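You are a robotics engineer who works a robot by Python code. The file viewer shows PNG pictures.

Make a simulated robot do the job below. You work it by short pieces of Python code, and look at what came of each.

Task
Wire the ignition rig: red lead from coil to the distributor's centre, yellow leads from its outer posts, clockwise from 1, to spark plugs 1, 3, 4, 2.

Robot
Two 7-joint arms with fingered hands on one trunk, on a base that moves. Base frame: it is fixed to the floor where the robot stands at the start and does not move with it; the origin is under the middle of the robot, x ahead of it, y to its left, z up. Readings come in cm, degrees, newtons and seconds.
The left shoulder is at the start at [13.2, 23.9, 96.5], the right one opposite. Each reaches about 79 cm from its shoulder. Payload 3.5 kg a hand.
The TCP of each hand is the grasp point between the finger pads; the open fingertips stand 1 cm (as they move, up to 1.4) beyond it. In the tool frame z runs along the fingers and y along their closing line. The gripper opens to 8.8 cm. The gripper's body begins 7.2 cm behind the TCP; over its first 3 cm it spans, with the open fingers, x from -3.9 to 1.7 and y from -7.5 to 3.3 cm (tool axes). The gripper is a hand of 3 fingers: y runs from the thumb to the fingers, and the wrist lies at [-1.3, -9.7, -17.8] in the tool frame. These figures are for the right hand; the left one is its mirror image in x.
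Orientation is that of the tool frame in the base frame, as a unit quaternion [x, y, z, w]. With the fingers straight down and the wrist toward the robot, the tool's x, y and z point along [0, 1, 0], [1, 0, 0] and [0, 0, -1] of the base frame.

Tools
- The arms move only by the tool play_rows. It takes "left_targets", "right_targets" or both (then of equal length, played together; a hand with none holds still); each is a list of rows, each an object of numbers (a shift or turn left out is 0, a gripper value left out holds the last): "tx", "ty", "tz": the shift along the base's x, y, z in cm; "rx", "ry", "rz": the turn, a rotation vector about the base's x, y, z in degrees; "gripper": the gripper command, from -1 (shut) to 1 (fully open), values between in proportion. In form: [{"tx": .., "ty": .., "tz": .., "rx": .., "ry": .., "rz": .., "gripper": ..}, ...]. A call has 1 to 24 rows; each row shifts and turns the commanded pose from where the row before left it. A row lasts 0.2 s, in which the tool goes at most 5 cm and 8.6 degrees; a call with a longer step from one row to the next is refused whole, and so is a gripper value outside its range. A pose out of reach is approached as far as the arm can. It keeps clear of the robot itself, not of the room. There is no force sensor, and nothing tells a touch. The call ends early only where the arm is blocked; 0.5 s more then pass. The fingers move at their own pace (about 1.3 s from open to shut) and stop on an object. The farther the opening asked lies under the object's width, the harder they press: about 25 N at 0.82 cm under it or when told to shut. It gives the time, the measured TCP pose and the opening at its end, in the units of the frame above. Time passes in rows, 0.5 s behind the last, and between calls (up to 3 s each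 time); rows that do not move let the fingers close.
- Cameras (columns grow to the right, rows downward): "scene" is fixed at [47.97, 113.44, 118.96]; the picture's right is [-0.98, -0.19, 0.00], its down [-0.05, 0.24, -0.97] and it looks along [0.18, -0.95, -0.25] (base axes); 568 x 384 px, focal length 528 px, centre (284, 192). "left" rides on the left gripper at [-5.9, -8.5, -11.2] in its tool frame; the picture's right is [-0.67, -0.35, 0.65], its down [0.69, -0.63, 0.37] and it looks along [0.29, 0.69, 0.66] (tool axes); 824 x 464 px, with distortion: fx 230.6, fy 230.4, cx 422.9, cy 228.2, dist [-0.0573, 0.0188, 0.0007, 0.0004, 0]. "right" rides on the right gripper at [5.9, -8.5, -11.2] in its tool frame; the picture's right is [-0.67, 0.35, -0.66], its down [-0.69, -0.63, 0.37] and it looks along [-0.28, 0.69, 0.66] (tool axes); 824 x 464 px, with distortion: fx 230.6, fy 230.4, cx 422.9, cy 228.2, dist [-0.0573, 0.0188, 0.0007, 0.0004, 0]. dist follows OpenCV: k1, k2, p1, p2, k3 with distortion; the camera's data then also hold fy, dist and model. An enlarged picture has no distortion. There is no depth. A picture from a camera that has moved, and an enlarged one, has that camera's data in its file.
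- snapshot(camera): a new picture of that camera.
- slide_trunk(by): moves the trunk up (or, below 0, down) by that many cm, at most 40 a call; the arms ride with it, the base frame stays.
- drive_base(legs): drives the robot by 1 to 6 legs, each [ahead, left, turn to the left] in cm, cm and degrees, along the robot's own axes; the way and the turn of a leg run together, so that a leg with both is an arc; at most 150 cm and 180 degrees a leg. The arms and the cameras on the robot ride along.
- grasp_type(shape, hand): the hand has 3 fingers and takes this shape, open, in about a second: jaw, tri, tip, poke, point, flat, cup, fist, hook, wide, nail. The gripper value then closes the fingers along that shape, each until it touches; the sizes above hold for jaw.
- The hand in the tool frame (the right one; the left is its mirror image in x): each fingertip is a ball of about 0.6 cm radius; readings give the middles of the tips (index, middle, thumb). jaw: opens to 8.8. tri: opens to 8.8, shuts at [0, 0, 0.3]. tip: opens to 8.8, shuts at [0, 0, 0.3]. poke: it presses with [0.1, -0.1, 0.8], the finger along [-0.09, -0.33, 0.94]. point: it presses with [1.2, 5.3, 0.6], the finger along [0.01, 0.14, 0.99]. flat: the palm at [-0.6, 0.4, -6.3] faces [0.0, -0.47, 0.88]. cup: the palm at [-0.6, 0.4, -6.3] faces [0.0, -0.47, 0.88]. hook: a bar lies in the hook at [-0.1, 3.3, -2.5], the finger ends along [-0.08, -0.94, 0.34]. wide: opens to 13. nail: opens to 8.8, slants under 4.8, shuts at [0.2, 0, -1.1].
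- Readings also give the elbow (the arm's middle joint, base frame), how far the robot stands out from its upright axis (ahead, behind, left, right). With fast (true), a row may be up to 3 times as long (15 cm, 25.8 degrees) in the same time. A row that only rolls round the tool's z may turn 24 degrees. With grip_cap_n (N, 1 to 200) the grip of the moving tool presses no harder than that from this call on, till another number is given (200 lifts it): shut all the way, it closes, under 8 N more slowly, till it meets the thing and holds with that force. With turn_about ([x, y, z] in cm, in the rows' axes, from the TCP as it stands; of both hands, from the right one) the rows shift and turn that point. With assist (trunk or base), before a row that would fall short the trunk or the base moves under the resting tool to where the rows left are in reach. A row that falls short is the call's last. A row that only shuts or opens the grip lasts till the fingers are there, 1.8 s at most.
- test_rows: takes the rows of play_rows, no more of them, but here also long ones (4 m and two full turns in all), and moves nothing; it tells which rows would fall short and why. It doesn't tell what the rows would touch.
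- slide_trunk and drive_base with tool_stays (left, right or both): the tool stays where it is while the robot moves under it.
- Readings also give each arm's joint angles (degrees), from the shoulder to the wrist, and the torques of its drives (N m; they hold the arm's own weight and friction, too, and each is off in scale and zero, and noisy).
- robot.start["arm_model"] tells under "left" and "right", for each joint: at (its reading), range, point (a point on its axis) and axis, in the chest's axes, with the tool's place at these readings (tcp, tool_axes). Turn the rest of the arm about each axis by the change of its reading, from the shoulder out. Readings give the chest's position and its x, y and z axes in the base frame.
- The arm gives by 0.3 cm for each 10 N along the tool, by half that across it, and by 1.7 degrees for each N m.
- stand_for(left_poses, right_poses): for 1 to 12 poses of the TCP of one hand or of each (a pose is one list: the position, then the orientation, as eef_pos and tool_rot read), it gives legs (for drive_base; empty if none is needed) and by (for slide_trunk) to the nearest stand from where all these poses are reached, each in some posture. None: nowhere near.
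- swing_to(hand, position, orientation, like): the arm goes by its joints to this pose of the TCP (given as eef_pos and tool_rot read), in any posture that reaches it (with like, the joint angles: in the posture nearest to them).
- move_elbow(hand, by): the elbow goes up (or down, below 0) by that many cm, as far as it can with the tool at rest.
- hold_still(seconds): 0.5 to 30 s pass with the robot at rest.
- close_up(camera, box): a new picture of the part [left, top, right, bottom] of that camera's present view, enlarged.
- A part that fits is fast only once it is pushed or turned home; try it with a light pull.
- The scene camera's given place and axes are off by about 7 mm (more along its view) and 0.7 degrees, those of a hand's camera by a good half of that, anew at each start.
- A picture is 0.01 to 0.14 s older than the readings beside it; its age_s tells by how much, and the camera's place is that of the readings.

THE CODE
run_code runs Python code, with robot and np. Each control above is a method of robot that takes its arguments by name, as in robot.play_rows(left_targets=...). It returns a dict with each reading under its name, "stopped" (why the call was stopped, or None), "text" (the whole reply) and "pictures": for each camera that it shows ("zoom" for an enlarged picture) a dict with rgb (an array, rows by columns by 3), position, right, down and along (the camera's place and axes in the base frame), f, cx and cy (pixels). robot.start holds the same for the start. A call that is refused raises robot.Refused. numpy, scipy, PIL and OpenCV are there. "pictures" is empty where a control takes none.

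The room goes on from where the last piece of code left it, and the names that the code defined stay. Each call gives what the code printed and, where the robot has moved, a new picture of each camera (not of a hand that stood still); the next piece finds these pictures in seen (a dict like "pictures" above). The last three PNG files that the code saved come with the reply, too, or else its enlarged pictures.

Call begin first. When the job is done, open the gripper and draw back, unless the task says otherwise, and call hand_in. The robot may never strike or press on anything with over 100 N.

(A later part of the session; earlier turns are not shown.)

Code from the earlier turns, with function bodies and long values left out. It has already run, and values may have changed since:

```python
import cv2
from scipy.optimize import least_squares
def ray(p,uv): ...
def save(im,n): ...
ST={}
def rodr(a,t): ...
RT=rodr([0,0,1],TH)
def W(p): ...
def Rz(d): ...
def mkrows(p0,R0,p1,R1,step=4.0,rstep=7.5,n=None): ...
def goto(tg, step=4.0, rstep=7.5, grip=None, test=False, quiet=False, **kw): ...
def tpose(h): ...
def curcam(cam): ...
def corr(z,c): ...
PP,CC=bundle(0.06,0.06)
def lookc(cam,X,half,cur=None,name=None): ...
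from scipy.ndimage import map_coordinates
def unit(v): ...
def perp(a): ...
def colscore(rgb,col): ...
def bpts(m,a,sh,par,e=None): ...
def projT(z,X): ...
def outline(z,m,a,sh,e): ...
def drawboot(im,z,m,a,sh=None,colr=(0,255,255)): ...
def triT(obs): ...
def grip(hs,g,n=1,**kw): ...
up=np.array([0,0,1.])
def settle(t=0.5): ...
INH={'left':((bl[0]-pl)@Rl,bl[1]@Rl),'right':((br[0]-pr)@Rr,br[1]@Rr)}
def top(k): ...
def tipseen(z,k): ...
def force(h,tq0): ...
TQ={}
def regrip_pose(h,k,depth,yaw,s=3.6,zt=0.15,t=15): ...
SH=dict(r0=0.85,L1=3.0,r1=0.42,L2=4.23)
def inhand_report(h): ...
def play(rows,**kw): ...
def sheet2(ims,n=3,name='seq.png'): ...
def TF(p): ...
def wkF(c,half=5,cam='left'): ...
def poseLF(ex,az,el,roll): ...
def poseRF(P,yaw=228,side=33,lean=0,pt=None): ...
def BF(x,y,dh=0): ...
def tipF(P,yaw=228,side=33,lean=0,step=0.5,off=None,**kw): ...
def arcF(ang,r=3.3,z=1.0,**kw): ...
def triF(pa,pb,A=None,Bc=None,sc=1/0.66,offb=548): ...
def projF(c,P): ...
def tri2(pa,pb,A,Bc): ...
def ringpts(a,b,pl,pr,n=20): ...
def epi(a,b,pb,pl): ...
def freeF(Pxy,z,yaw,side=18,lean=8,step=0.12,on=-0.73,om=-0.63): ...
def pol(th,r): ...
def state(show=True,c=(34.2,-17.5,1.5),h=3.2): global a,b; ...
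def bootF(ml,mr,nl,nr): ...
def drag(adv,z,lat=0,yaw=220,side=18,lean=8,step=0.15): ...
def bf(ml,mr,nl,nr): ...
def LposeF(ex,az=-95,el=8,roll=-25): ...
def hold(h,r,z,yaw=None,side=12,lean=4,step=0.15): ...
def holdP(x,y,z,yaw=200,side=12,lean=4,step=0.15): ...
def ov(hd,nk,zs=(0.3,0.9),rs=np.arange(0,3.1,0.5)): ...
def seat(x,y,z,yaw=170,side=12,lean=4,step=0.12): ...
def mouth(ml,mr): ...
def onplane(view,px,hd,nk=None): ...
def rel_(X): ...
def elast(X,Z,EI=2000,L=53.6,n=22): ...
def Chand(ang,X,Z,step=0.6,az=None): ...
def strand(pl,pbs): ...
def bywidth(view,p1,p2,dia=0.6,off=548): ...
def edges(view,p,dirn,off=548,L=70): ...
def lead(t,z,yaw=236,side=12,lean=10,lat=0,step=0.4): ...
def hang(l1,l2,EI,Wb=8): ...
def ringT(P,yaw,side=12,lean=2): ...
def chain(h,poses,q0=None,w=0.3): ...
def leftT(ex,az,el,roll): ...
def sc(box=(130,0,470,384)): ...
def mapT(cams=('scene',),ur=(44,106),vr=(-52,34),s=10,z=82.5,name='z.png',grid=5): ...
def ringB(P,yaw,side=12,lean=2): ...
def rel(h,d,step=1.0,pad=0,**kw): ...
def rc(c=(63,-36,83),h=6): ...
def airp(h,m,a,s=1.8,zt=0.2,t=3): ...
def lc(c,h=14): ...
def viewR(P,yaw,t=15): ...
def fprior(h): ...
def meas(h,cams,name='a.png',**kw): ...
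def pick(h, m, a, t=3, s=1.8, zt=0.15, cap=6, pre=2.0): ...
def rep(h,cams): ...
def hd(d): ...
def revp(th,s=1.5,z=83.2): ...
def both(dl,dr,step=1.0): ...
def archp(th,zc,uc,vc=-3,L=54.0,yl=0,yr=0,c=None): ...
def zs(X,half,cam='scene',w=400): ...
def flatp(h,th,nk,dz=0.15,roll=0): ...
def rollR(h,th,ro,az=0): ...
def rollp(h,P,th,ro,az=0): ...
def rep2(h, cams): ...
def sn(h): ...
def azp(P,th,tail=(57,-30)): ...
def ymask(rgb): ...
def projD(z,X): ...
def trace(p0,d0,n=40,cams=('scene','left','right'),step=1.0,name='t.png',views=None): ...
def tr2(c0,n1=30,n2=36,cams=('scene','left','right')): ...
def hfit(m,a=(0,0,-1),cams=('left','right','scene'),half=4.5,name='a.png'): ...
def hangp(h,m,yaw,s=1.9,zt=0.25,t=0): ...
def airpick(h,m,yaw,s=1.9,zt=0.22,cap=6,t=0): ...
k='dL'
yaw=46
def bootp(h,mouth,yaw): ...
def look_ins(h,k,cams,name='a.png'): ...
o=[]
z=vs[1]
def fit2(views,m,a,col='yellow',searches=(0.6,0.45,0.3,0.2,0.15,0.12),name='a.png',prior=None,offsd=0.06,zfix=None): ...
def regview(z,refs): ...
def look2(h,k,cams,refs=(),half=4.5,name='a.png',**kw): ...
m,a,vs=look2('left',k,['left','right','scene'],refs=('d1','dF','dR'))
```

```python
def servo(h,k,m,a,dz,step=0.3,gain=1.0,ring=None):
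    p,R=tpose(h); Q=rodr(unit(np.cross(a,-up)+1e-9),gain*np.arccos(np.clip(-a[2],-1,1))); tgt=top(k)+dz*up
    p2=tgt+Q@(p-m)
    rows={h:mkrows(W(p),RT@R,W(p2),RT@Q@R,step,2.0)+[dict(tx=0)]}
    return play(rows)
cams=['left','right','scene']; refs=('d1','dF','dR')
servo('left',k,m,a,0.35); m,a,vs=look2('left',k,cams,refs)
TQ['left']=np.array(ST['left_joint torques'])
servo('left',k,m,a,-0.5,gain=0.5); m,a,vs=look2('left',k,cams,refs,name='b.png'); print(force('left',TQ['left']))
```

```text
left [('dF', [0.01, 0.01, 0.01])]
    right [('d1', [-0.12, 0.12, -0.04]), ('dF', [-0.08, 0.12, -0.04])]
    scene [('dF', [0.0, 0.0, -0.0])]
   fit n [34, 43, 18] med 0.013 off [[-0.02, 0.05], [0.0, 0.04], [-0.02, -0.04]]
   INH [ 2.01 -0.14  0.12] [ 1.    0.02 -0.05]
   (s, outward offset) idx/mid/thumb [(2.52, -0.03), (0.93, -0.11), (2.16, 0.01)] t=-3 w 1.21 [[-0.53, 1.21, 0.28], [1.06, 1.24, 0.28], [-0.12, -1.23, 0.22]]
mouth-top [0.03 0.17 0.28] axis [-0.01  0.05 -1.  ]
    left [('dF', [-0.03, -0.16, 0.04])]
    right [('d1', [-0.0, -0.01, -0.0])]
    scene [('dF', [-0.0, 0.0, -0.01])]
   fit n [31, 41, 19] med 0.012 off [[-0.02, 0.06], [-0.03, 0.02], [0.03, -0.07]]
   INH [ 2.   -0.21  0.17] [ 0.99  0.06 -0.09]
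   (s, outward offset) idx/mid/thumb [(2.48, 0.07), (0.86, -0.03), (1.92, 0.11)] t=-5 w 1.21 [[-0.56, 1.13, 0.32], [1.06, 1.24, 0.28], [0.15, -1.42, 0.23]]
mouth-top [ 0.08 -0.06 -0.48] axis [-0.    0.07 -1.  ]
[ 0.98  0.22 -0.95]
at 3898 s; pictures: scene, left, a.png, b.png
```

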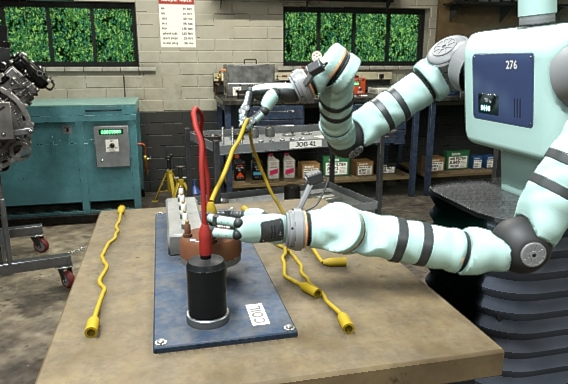

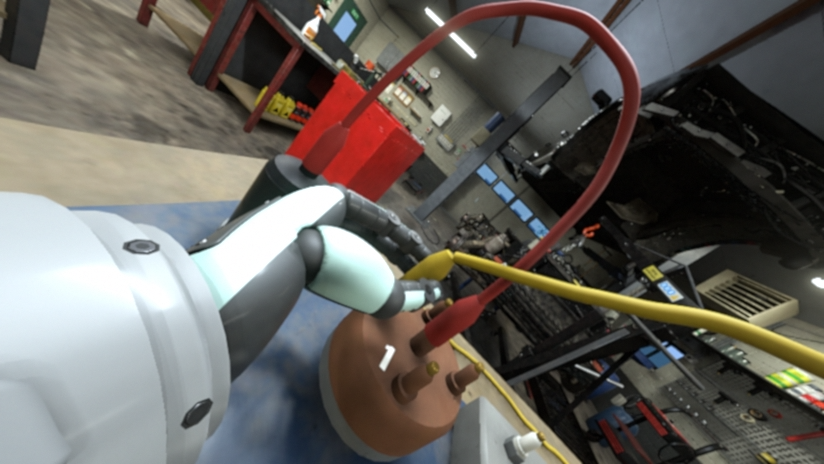

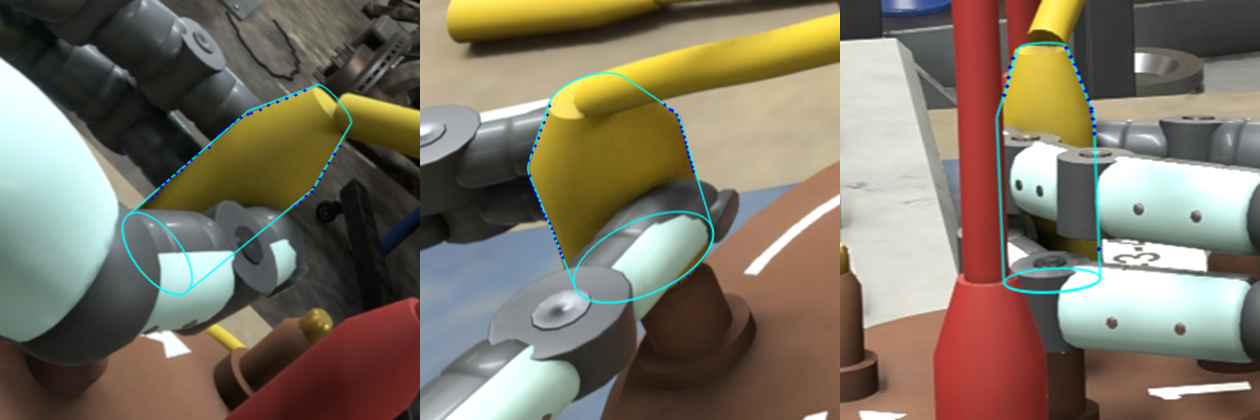

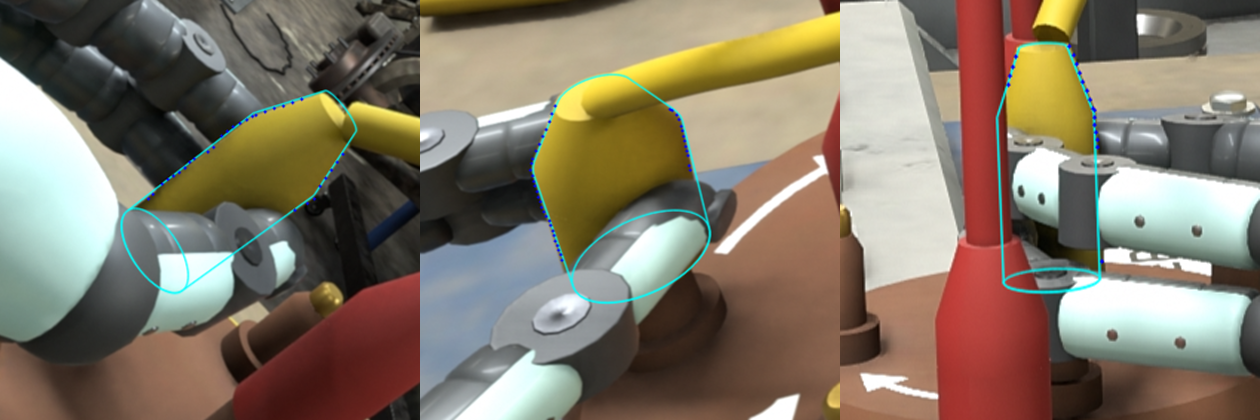

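```python
d=RT@np.array([0.3,0.8,-1.2]); e=RT@np.array([-0.04,0.03,-0.65])
def rows_(d,n,pad=1): return [dict(tx=d[0]/n,ty=d[1]/n,tz=d[2]/n)]*n+[dict(tx=0)]*pad
play({'left':rows_(e,3),'right':rows_(d,3)}); m,a,vs=look2('left',k,cams,refs); print(force('left',TQ['left']))
rel('left',[0,0,-0.55],step=0.2,pad=1); m,a,vs=look2('left',k,cams,refs,name='b.png'); print(force('left',TQ['left']))
```

```text
left [('dF', [0.05, -0.0, 0.14])]
    right [('d1', [0.0, 0.14, 0.04]), ('dF', [0.02, 0.13, 0.05]), ('dR', [0.03, 0.13, 0.03])]
    scene [('dF', [0.0, 0.0, -0.0])]
   fit n [34, 40, 21] med 0.013 off [[0.0, 0.06], [-0.04, 0.03], [0.04, -0.05]]
   INH [ 1.98 -0.13  0.33] [ 1.    0.   -0.02]
   (s, outward offset) idx/mid/thumb [(2.49, 0.1), (0.96, -0.06), (1.98, 0.15)] t=-1 w 1.28 [[-0.52, 1.24, 0.28], [1.01, 1.3, 0.41], [0.0, -1.24, 0.22]]
mouth-top [ 0.08 -0.01 -1.08] axis [ 0.01 -0.02 -1.  ]
[ 1.6  -2.56 -3.28]
    left [('dF', [-0.01, -0.05, 0.03])]
    right [('d1', [0.02, 0.14, 0.05]), ('dF', [0.04, 0.13, 0.07]), ('dR', [0.04, 0.13, 0.04])]
    scene [('dF', [-0.0, 0.0, -0.01])]
   fit n [36, 39, 26] med 0.013 off [[0.02, 0.02], [-0.03, 0.04], [0.03, -0.02]]
   INH [ 1.74 -0.07  0.25] [ 1.    0.01 -0.04]
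   (s, outward offset) idx/mid/thumb [(2.24, 0.05), (0.73, -0.11), (2.03, 0.17)] t=-2 w 1.29 [[-0.52, 1.24, 0.28], [1.0, 1.3, 0.39], [-0.28, -1.29, 0.16]]
mouth-top [ 0.05  0.01 -1.16] axis [ 0.01  0.   -1.  ]
[ 0.02 -2.79 -5.82]
at 3900 s; pictures: scene, right, left, a.png, b.png
```

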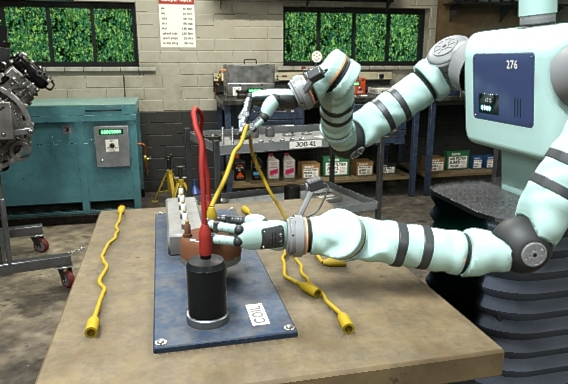

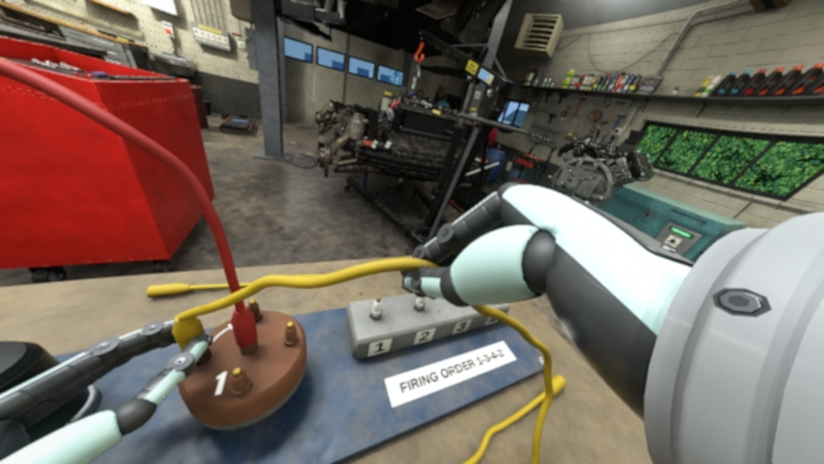

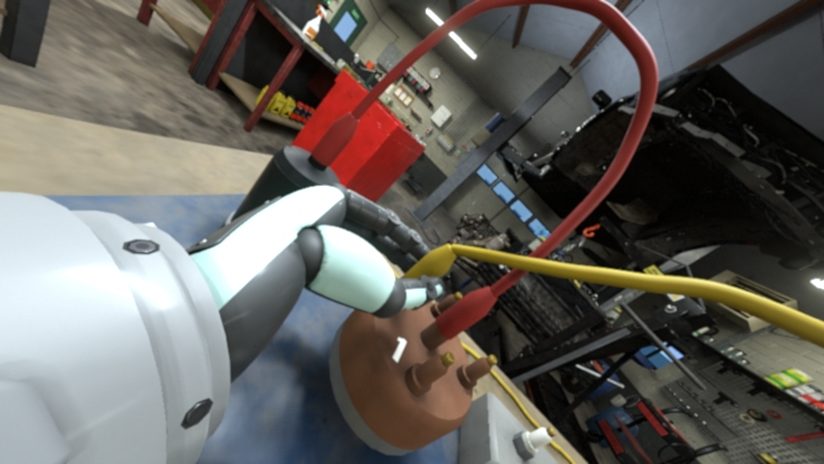

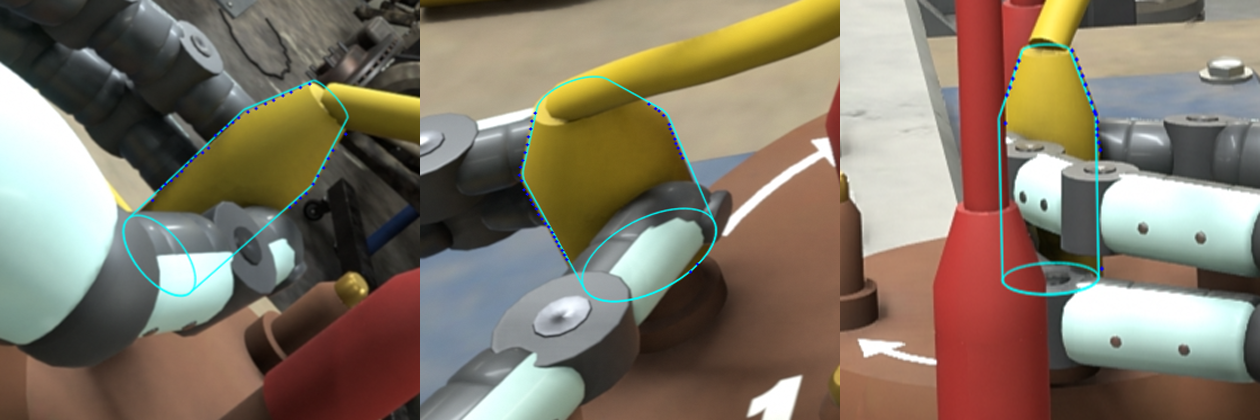

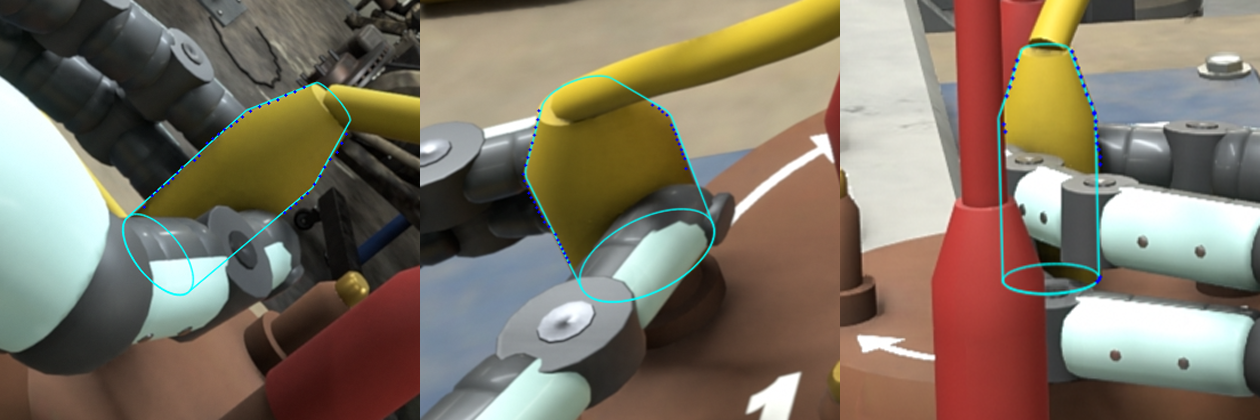

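```python
def bootat(k,cams,refs,d0,name='a.png',half=4.5):
    m=top(k)-d0*up; vs=[regview(lookc(c,m+0.6*up,half),refs) for c in cams]
    m,a=fit2(vs,m,-up,name=name); print(k,'mouth-top',np.round(m-top(k),2),'axis',np.round(a,3)); return m,a,vs
rel('left',[0,0,0.3],step=0.3)
grip('left',-0.55,1); grip('left',-0.35,2)
goto({'left':regrip_pose('left',k,1.16,yaw,s=3.7)},step=0.5,rstep=3); settle()
m,a,vs=bootat(k,cams,refs,1.16)
```

```text
left at [81.79  4.58 95.64] err [-0.1  -0.03  0.05] rot err 0.08 q [ 33.  12. -17.  90.  -3. -45. 126.] elb [38. 22. 92.] w 2.85
    left []
    right [('d1', [0.01, 0.14, 0.04]), ('dF', [0.03, 0.13, 0.06]), ('dR', [0.04, 0.12, 0.04])]
    scene [('dF', [0.0, 0.0, -0.01])]
   fit n [20, 29, 20] med 0.008 off [[-0.11, 0.13], [-0.25, -0.03], [0.0, -0.08]]
dL mouth-top [ 0.01 -0.2  -1.26] axis [ 0.01  0.03 -1.  ]
at 3904 s; pictures: scene, left, a.png
```

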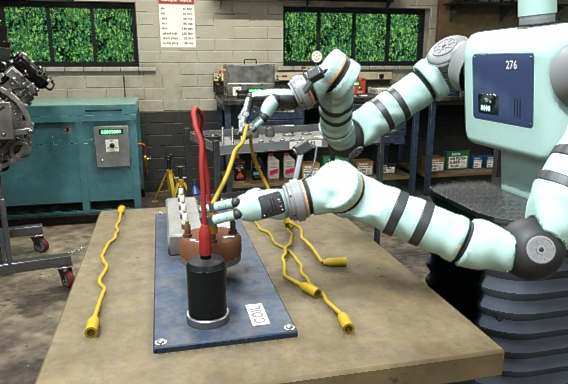

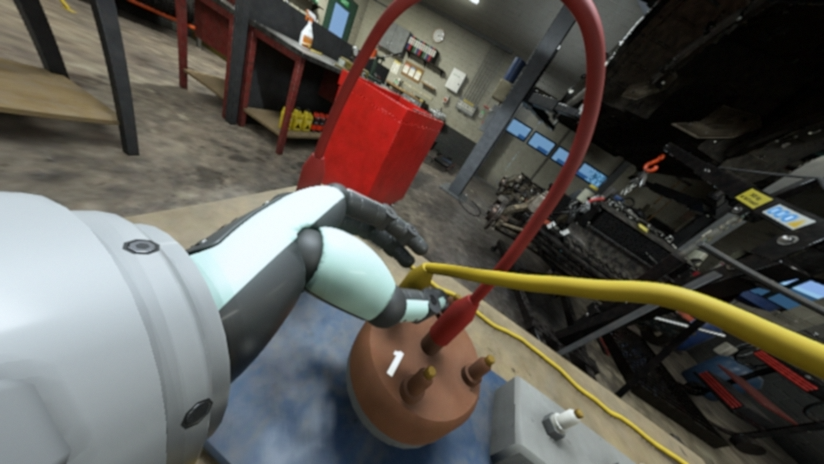

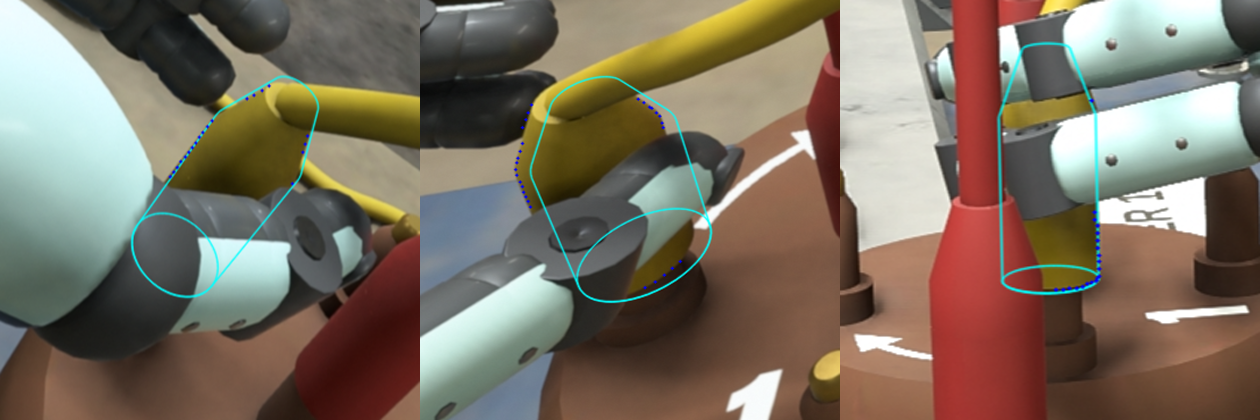

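```python
grip('left',-0.55,1,grip_cap_n=10); grip('left',-1,3); print(ST['left_fingertips'])
TQ['left']=np.array(ST['left_joint torques'])
for i in range(4):
    rel('left',[0,0,-0.4],step=0.2,pad=1); print(np.round(tpose('left')[0]-top(k),2),np.round(force('left',TQ['left']),1),ST['left_fingertips'])
m,a,vs=bootat(k,cams,refs,1.9)
```

```text
[[-0.54, 0.72, 0.25], [0.94, 1.28, 0.49], [-0.06, -1.14, 0.35]]
[-0.16  0.19  2.37] [-1.4 -0.8 -2. ] [[-0.39, 0.79, 0.3], [0.94, 1.28, 0.49], [-0.13, -1.13, 0.25]]
[-0.23  0.08  2.07] [-2.6 -0.1 -6.1] [[-0.47, 0.74, 0.3], [0.94, 1.28, 0.49], [-0.13, -1.13, 0.25]]
[-0.22  0.06  2.05] [ -1.9  -2.3 -12.2] [[-0.51, 0.75, 0.29], [0.94, 1.28, 0.49], [-0.1, -1.02, 0.31]]
[-0.15  0.15  1.68] [ -2.9  -1.9 -14.8] [[-0.51, 0.75, 0.29], [1.04, 1.21, 0.31], [-0.1, -1.02, 0.31]]
    left [('dF', [0.02, 0.09, -0.01]), ('dR', [-0.02, 0.01, -0.03])]
    right [('d1', [0.05, 0.02, 0.03]), ('dR', [0.05, 0.02, 0.04])]
    scene [('dF', [0.0, 0.0, -0.01])]
   fit n [24, 27, 20] med 0.014 off [[0.01, 0.03], [-0.15, 0.05], [0.02, -0.04]]
dL mouth-top [ 0.03 -0.02 -1.79] axis [ 0.01  0.04 -1.  ]
at 3910 s; pictures: scene, left, a.png
```

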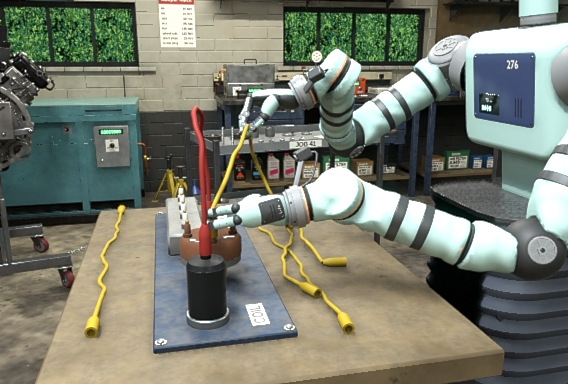

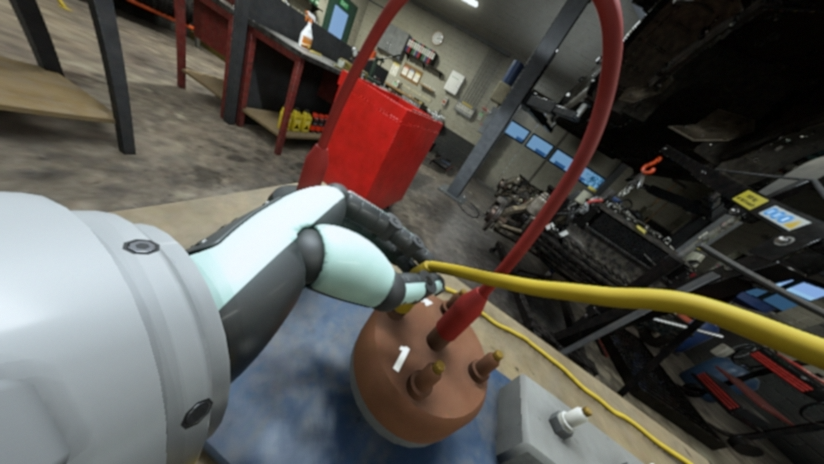

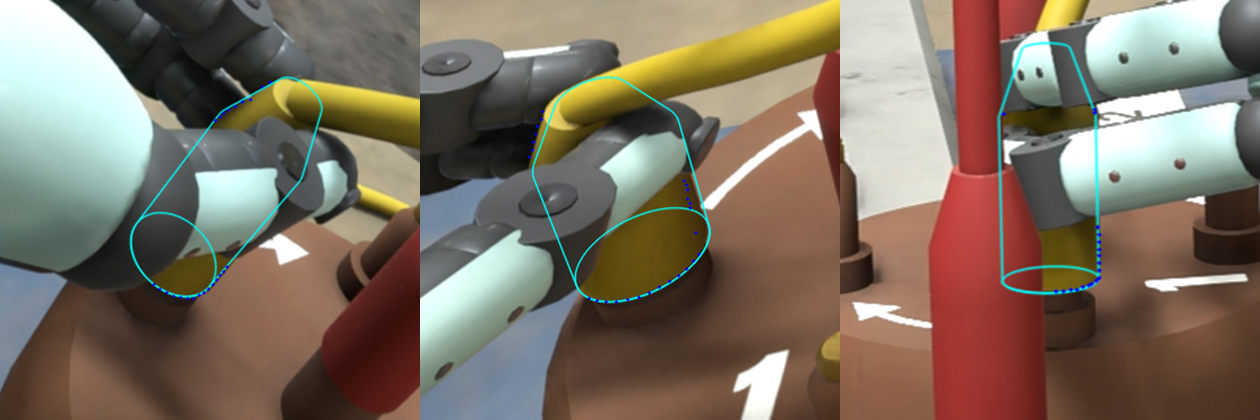

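```python
for i in range(2):
    rel('left',[0,0,-0.3],step=0.15,pad=1); print(np.round(tpose('left')[0]-top(k),2),np.round(force('left',TQ['left']),1),ST['left_fingertips'])
m,a,vs=bootat(k,cams,refs,2.1)
```

```text
[-0.09  0.08  1.53] [ -4.6  -2.4 -18.9] [[-0.47, 0.94, 0.39], [0.97, 1.16, 0.46], [-0.41, -1.02, 0.26]]
[-0.12  0.12  1.09] [ -2.7  -1.8 -16.1] [[-0.47, 0.94, 0.39], [0.97, 1.16, 0.46], [-0.41, -1.02, 0.26]]
    left [('dF', [0.06, 0.01, 0.1]), ('dR', [0.01, -0.1, 0.09])]
    right [('d1', [0.06, -0.06, 0.02]), ('dR', [0.08, -0.1, 0.05])]
    scene [('d1', [-0.01, 0.0, 0.0]), ('dF', [0.0, 0.0, -0.0])]
   fit n [22, 24, 16] med 0.013 off [[0.02, 0.05], [-0.13, 0.04], [0.0, -0.02]]
dL mouth-top [ 0.03  0.01 -2.21] axis [ 0.01  0.03 -1.  ]
at 3912 s; pictures: scene, left, a.png
```

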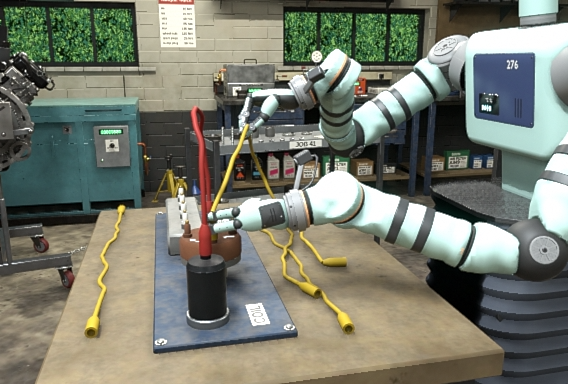

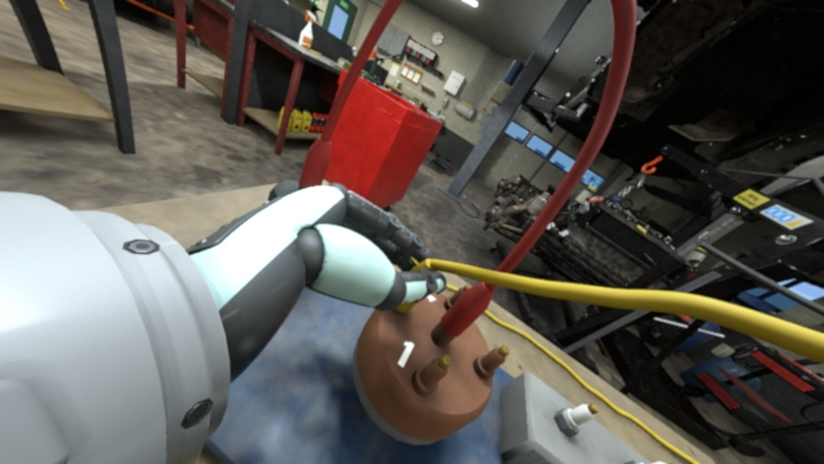

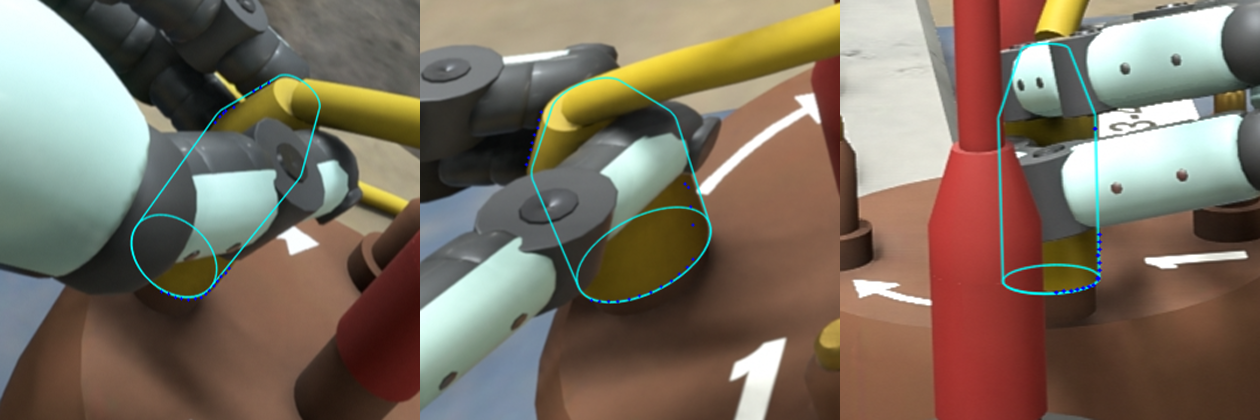

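```python
for i in range(4):
    rel('left',[0,0,0.45],step=0.25,pad=1); print(np.round(tpose('left')[0]-top(k),2),np.round(force('left',TQ['left']),1))
grip('left',-0.55,1); grip('left',-0.35,2)
p,R=tpose('left'); goto({'left':(p-5*R[:,2],R)},step=1); settle()
m,a,vs=bootat(k,cams,refs,2.2)
```

```text
[-0.15  0.16  1.28] [-5.6  0.5 -8.3]
[-0.17  0.04  1.38] [-1.5  0.1 -1.5]
[-0.21 -0.05  1.66] [-4.  -1.3  6.3]
[-0.15 -0.07  2.16] [-0.1 -0.2  7.6]
left at [78.37  8.05 96.67] err [-0.    0.28  0.2 ] rot err 0.00 q [ 27.  18. -17. 102.   3. -50. 127.] elb [35. 25. 91.] w 2.62
    left [('dR', [0.01, -0.04, 0.05])]
    right [('d1', [-0.01, -0.13, -0.04]), ('dR', [-0.0, -0.15, -0.02])]
    scene [('dF', [0.0, 0.0, -0.0])]
   fit n [46, 54, 52] med 0.010 off [[-0.06, -0.02], [-0.08, 0.03], [0.1, -0.04]]
dL mouth-top [ 0.09 -0.02 -2.21] axis [ 0.03  0.02 -1.  ]
at 3920 s; pictures: scene, left, a.png
```

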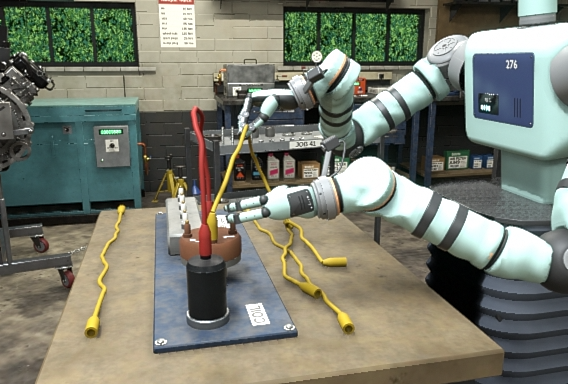

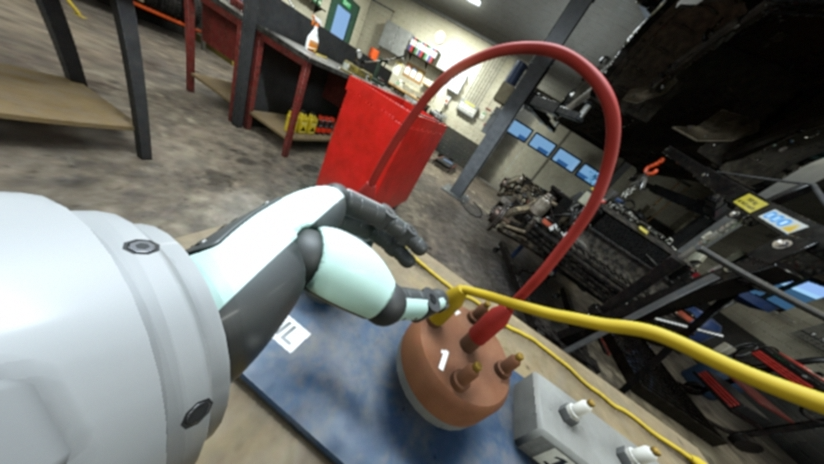

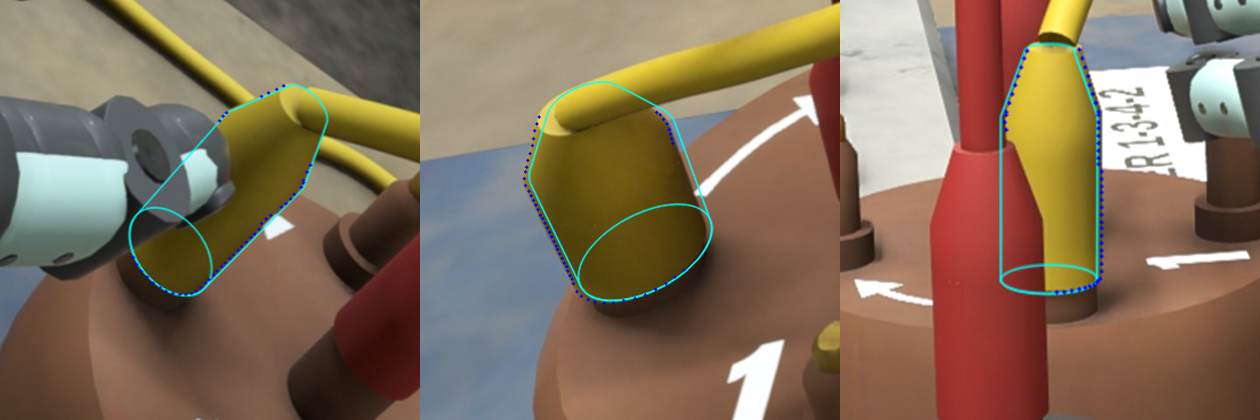

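```python
p,R=tpose('left'); goto({'left':(np.array([68,14,100.]),R)},step=2,quiet=True)
ims=[]
def ringR(h,az,th,ro): return rollR(h,th,ro,az)
goto({'right':(np.array([73,-14,109.]),ringR('right',-25,35,25))},step=1,rstep=3); sc((180,60,420,300))
goto({'right':(np.array([72,-20,111.]),ringR('right',-20,30,30))},step=1,rstep=3); sc((180,60,420,300))
print(ST['right_fingertips'])
sheet2([cv2.resize(i,(480,480),interpolation=cv2.INTER_CUBIC) for i in ims],3,'a.png')
```

```text
right at [ 73.5  -13.24 108.5 ] err [ 0.5   0.76 -0.5 ] rot err 0.42 q [  56.   24.  -32.  115.   37. -122.  132.] elb [ 46. -36. 101.] w 0.03
right at [ 71.6  -20.91 111.73] err [-0.4  -0.91  0.73] rot err 0.69 q [  52.   35.  -24.  125.   44. -121.  123.] elb [ 45. -42. 102.] w 0.03
[[0.62, -0.09, 0.27], [-0.76, -0.69, -0.02], [0.68, -0.77, 0.5]]
at 3927 s; pictures: scene, right, left, a.png
```

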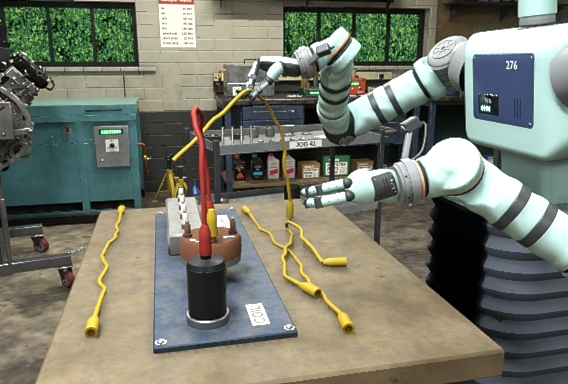

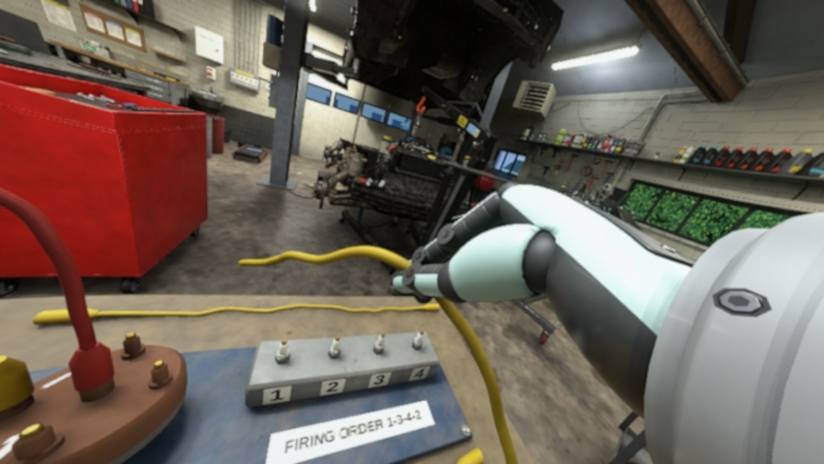

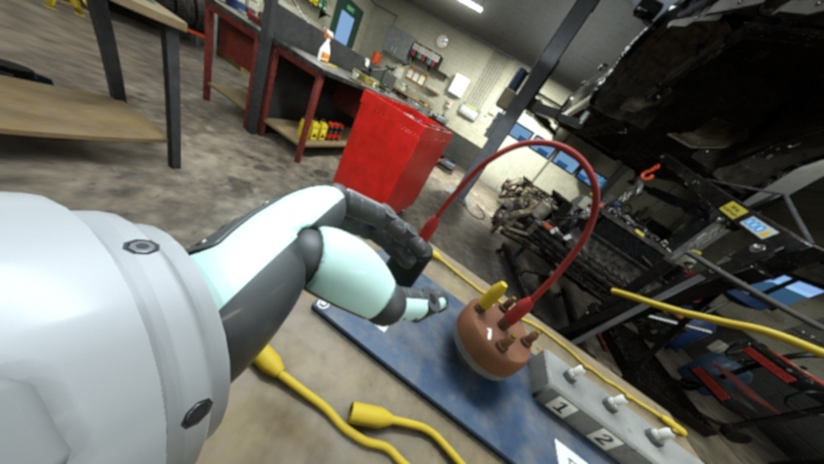

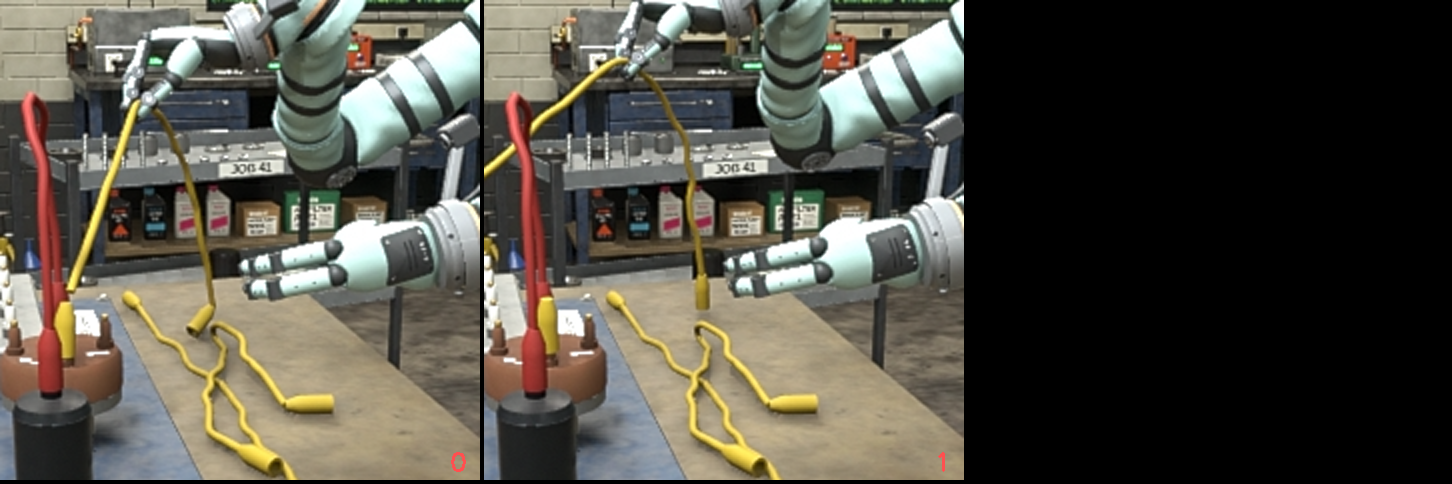

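```python
ims=[]
zs(top('dL')+[0,0,0.5],3.5,'left'); zs(top('dL')+[0,0,0.5],3.5,'scene'); zs(top('dL')+[0,0,1],3,'right')
vs=[corr(curcam(c),CC[c]) for c in ('scene','left','right')]
pr,Rr=tpose('right'); 
A_=trace(pr+[0.3,0.3,0.6],[0.6,0.7,-0.2],n=24,views=vs,name='b.png'); print(np.round(A_[::2],1).tolist())
E=A_[21]
zs(E,4,'left'); zs(E,4,'scene'); zs(E,4,'right'); zs(pr,3,'right'); zs(pr,4,'scene'); zs(pr,4,'left')
sheet2(ims,3,'a.png'); print(ST['right_fingertips'])
```

```text
[[71.9, -20.6, 112.3], [73.0, -19.0, 112.0], [73.7, -17.2, 111.7], [74.7, -15.9, 110.7], [76.1, -15.4, 109.4], [77.5, -14.7, 108.2], [78.9, -13.4, 107.5], [80.1, -12.2, 106.4], [81.3, -11.3, 105.1], [82.7, -10.7, 104.0], [84.0, -9.7, 102.8], [85.3, -8.6, 101.8], [86.6, -7.4, 100.9]]
[[0.62, -0.09, 0.27], [-0.76, -0.69, -0.02], [0.68, -0.77, 0.5]]
at 3933 s; pictures: b.png, a.png
```

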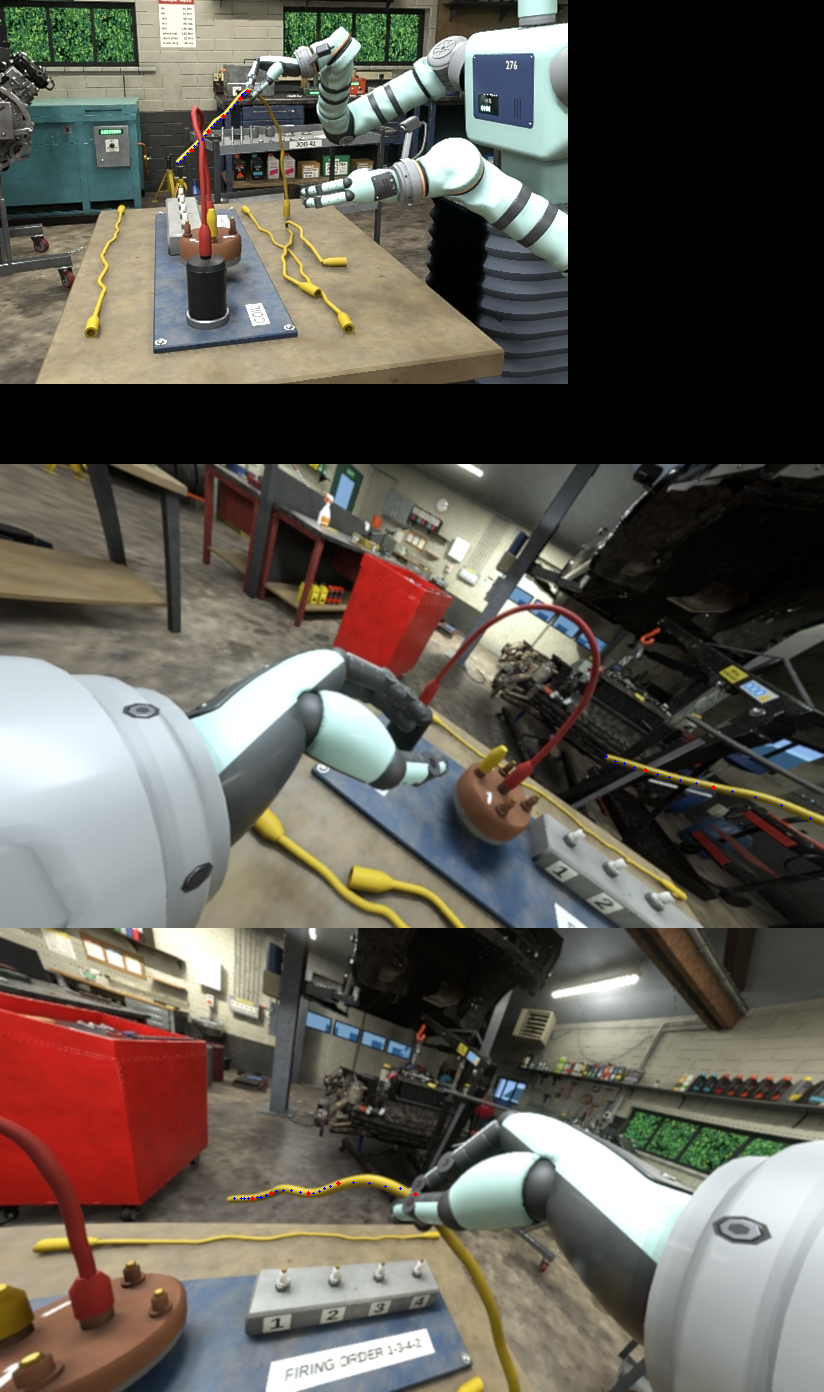

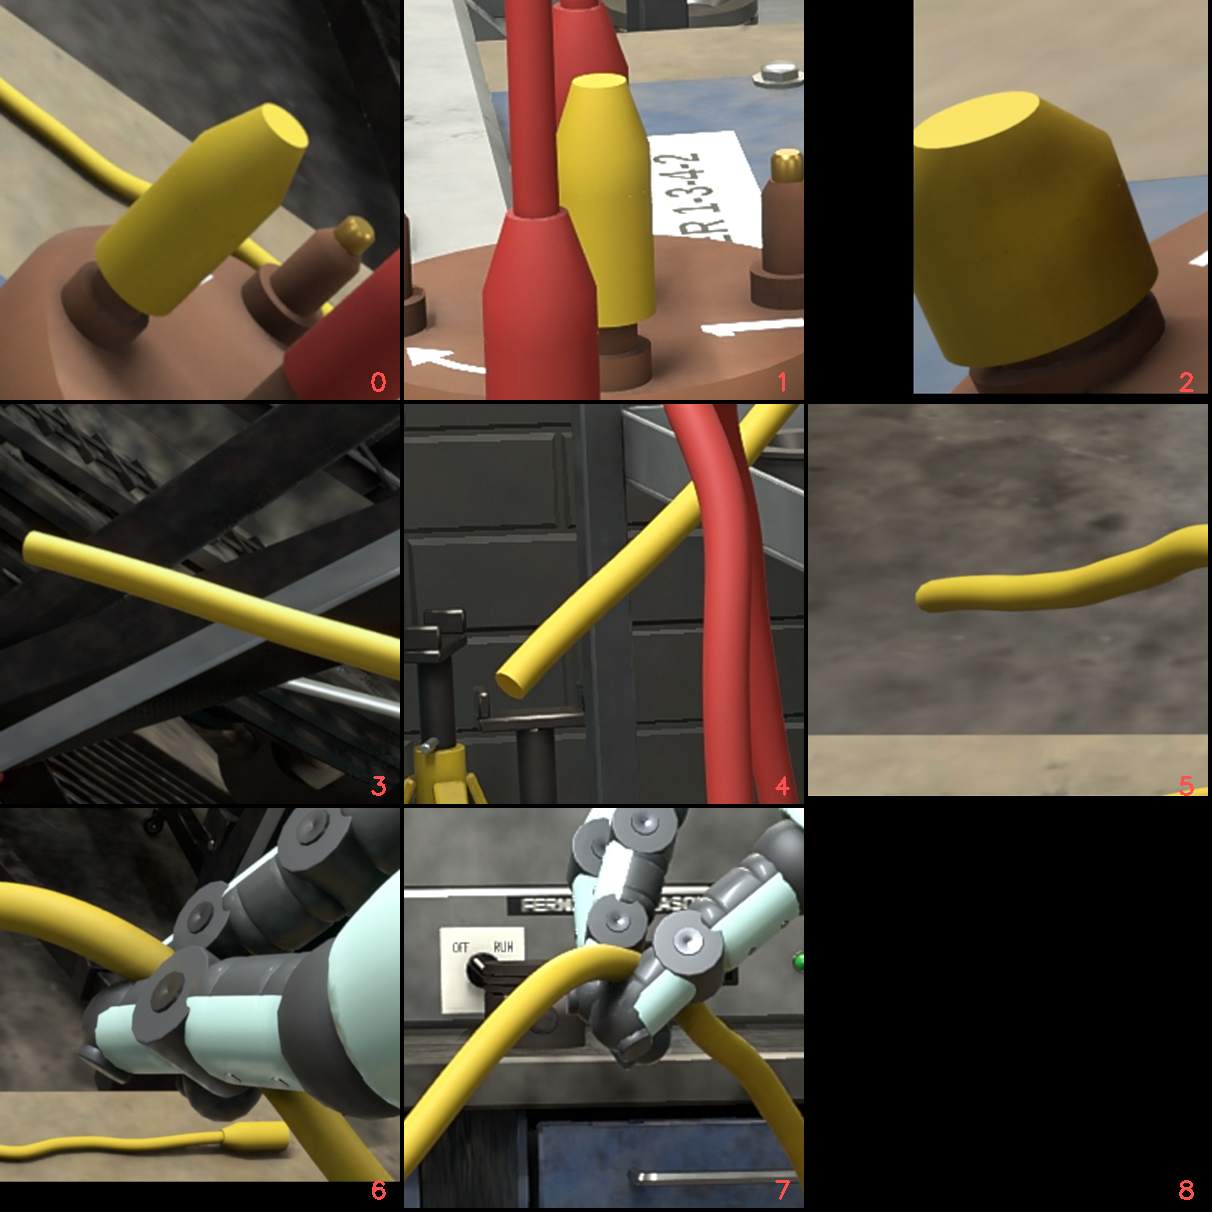

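```python
def findend(E,d,cams=('left','scene','right'),half=3,name='a.png',it=2):
    E=np.array(E,float); d=unit(d); vs=[lookc(c,E-1.0*d,half) for c in cams]
    for _ in range(it):
        obs=[]; pl=[]; out=[]
        for z in vs:
            mk=colscore(z['rgb'],'yellow')>0.5; lab,n=__import__('scipy.ndimage').ndimage.label(mk)
            u0,u1=projT(z,np.array([E-1.5*d,E])); s=z['f']/((W(E)-z['position'])@z['along']); t=unit(np.r_[u1-u0,0])[:2]
            ys,xs=np.nonzero(mk); P=np.c_[xs,ys]+0.5; i=np.argmin(np.linalg.norm(P-u0,axis=1)); sel=lab[ys,xs]==lab[ys[i],xs[i]]; P=P[sel]
            P=P[np.linalg.norm(P-u1,axis=1)<2.8*s]
            c=P.mean(0); w,V=np.linalg.eigh(np.cov((P-c).T)); t=V[:,1]*np.sign(V[:,1]@t); n_=np.array([-t[1],t[0]])
            al=(P-c)@t; view=unit(RT.T@(W(E)-z['position'])); tip=np.percentile(al,99.8)-0.35*s*abs(view@d)
            e=c+t*tip; obs.append((z,e)); o,r1=ray(z,e); o,r2=ray(z,c-t*20); pl.append(np.cross(r1,r2)/np.linalg.norm(np.cross(r1,r2)))
            im=np.ascontiguousarray(z['rgb']).copy(); cv2.drawMarker(im,tuple(np.round(e).astype(int).tolist()),(255,0,0),cv2.MARKER_CROSS,20,1)
            out.append(cv2.resize(cv2.getRectSubPix(im,(int(7*s),int(7*s)),tuple(map(float,e))),(400,400)))
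        E,err=triT(obs); dn=RT.T@np.linalg.svd(np.array(pl))[2][-1]; d=dn*np.sign(dn@d)
    print('end',np.round(E,2),'dir',np.round(d,2),'err',err)
    if name: save(np.hstack(out),name)
    return E,d
E,dE=findend([86.6,-7.4,100.9],[0.62,0.6,-0.48])
NK=top('dL')+(4.23-2.21)*up; print(NK)
```

```text
end [ 86.59  -7.5  101.07] dir [ 0.67  0.52 -0.53] err [0.11 0.06 0.08]
[81.99  4.51 95.04]
at 3933 s; pictures: a.png
```

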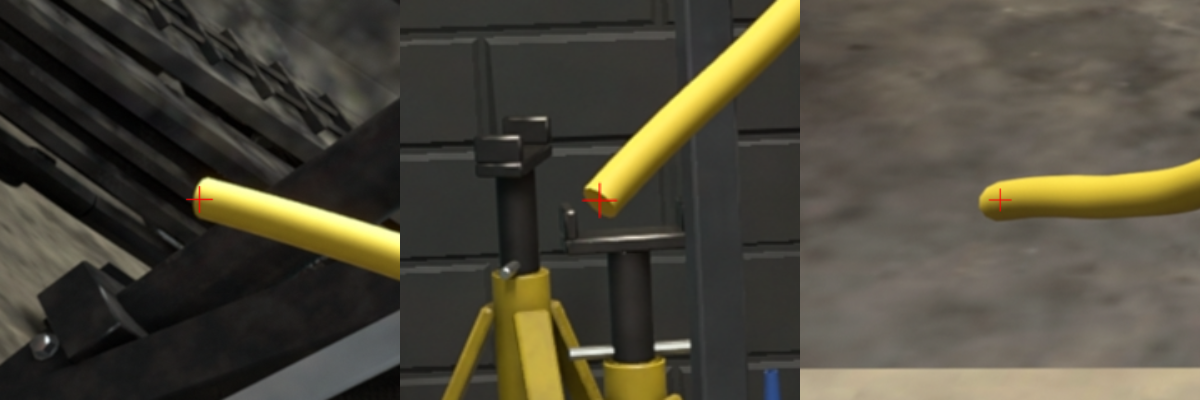

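```python
pr,Rr=tpose('right'); Et=(E-pr)@Rr
dh=unit([E[0]-pr[0],E[1]-pr[1],0]); Q=Rz(12)@rodr(np.cross(up,dh),np.radians(20)); R2=Q@Rr
def endp(X,R): return np.array(X,float)-R@Et,R
path=[endp((80,-7.5,101),Rr),endp((77,-1,99.5),R2),endp((78.5,4.5,99),R2),endp(NK+[-0.5,0,2.5],R2)]
chain('right',path)
for x in path[:3]: goto({'right':x},step=1,rstep=2.5,quiet=True)
settle(4); print(ST['right_fingertips'],ST['right_joint angles'])
vs=[corr(curcam(c),CC[c]) for c in ('scene','left','right')]
pr,Rr_=tpose('right'); A_=trace(pr+[0.3,0.3,0.6],Q@np.array([0.6,0.7,-0.2]),n=24,views=vs,name='b.png'); print(np.round(A_[::4],1).tolist())
E,dE=findend(A_[-1],A_[-1]-A_[-4])
```

```text
[ 65. -21. 112.] [39, -7, -5, 138, 16, -122, 78] 0.0 m 6
[ 68. -13. 116.] [63, -21, 5, 117, 16, -137, 64] 0.0 m 2
[ 69.  -8. 116.] [64, -19, -3, 108, 17, -134, 75] 0.0 m 4
[ 72.  -8. 114.] [64, -12, -6, 102, 21, -129, 79] 0.0 m 11
[[0.62, -0.09, 0.27], [-0.76, -0.69, -0.02], [0.73, -0.75, 0.4]] [68.7, 3.4, -18.5, 108.6, 56.3, -153.0, 113.0]
[[69.9, -7.7, 116.5], [71.2, -4.3, 115.3], [73.4, -1.3, 114.3], [76.2, -0.8, 111.7], [78.9, 0.3, 109.2], [81.6, 2.0, 106.8], [84.0, 4.2, 104.7]]
end [ 84.69   4.84 104.36] dir [ 0.59  0.59 -0.55] err [0.05 0.09 0.1 ]
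at 3945 s; pictures: scene, right, b.png, a.png
```

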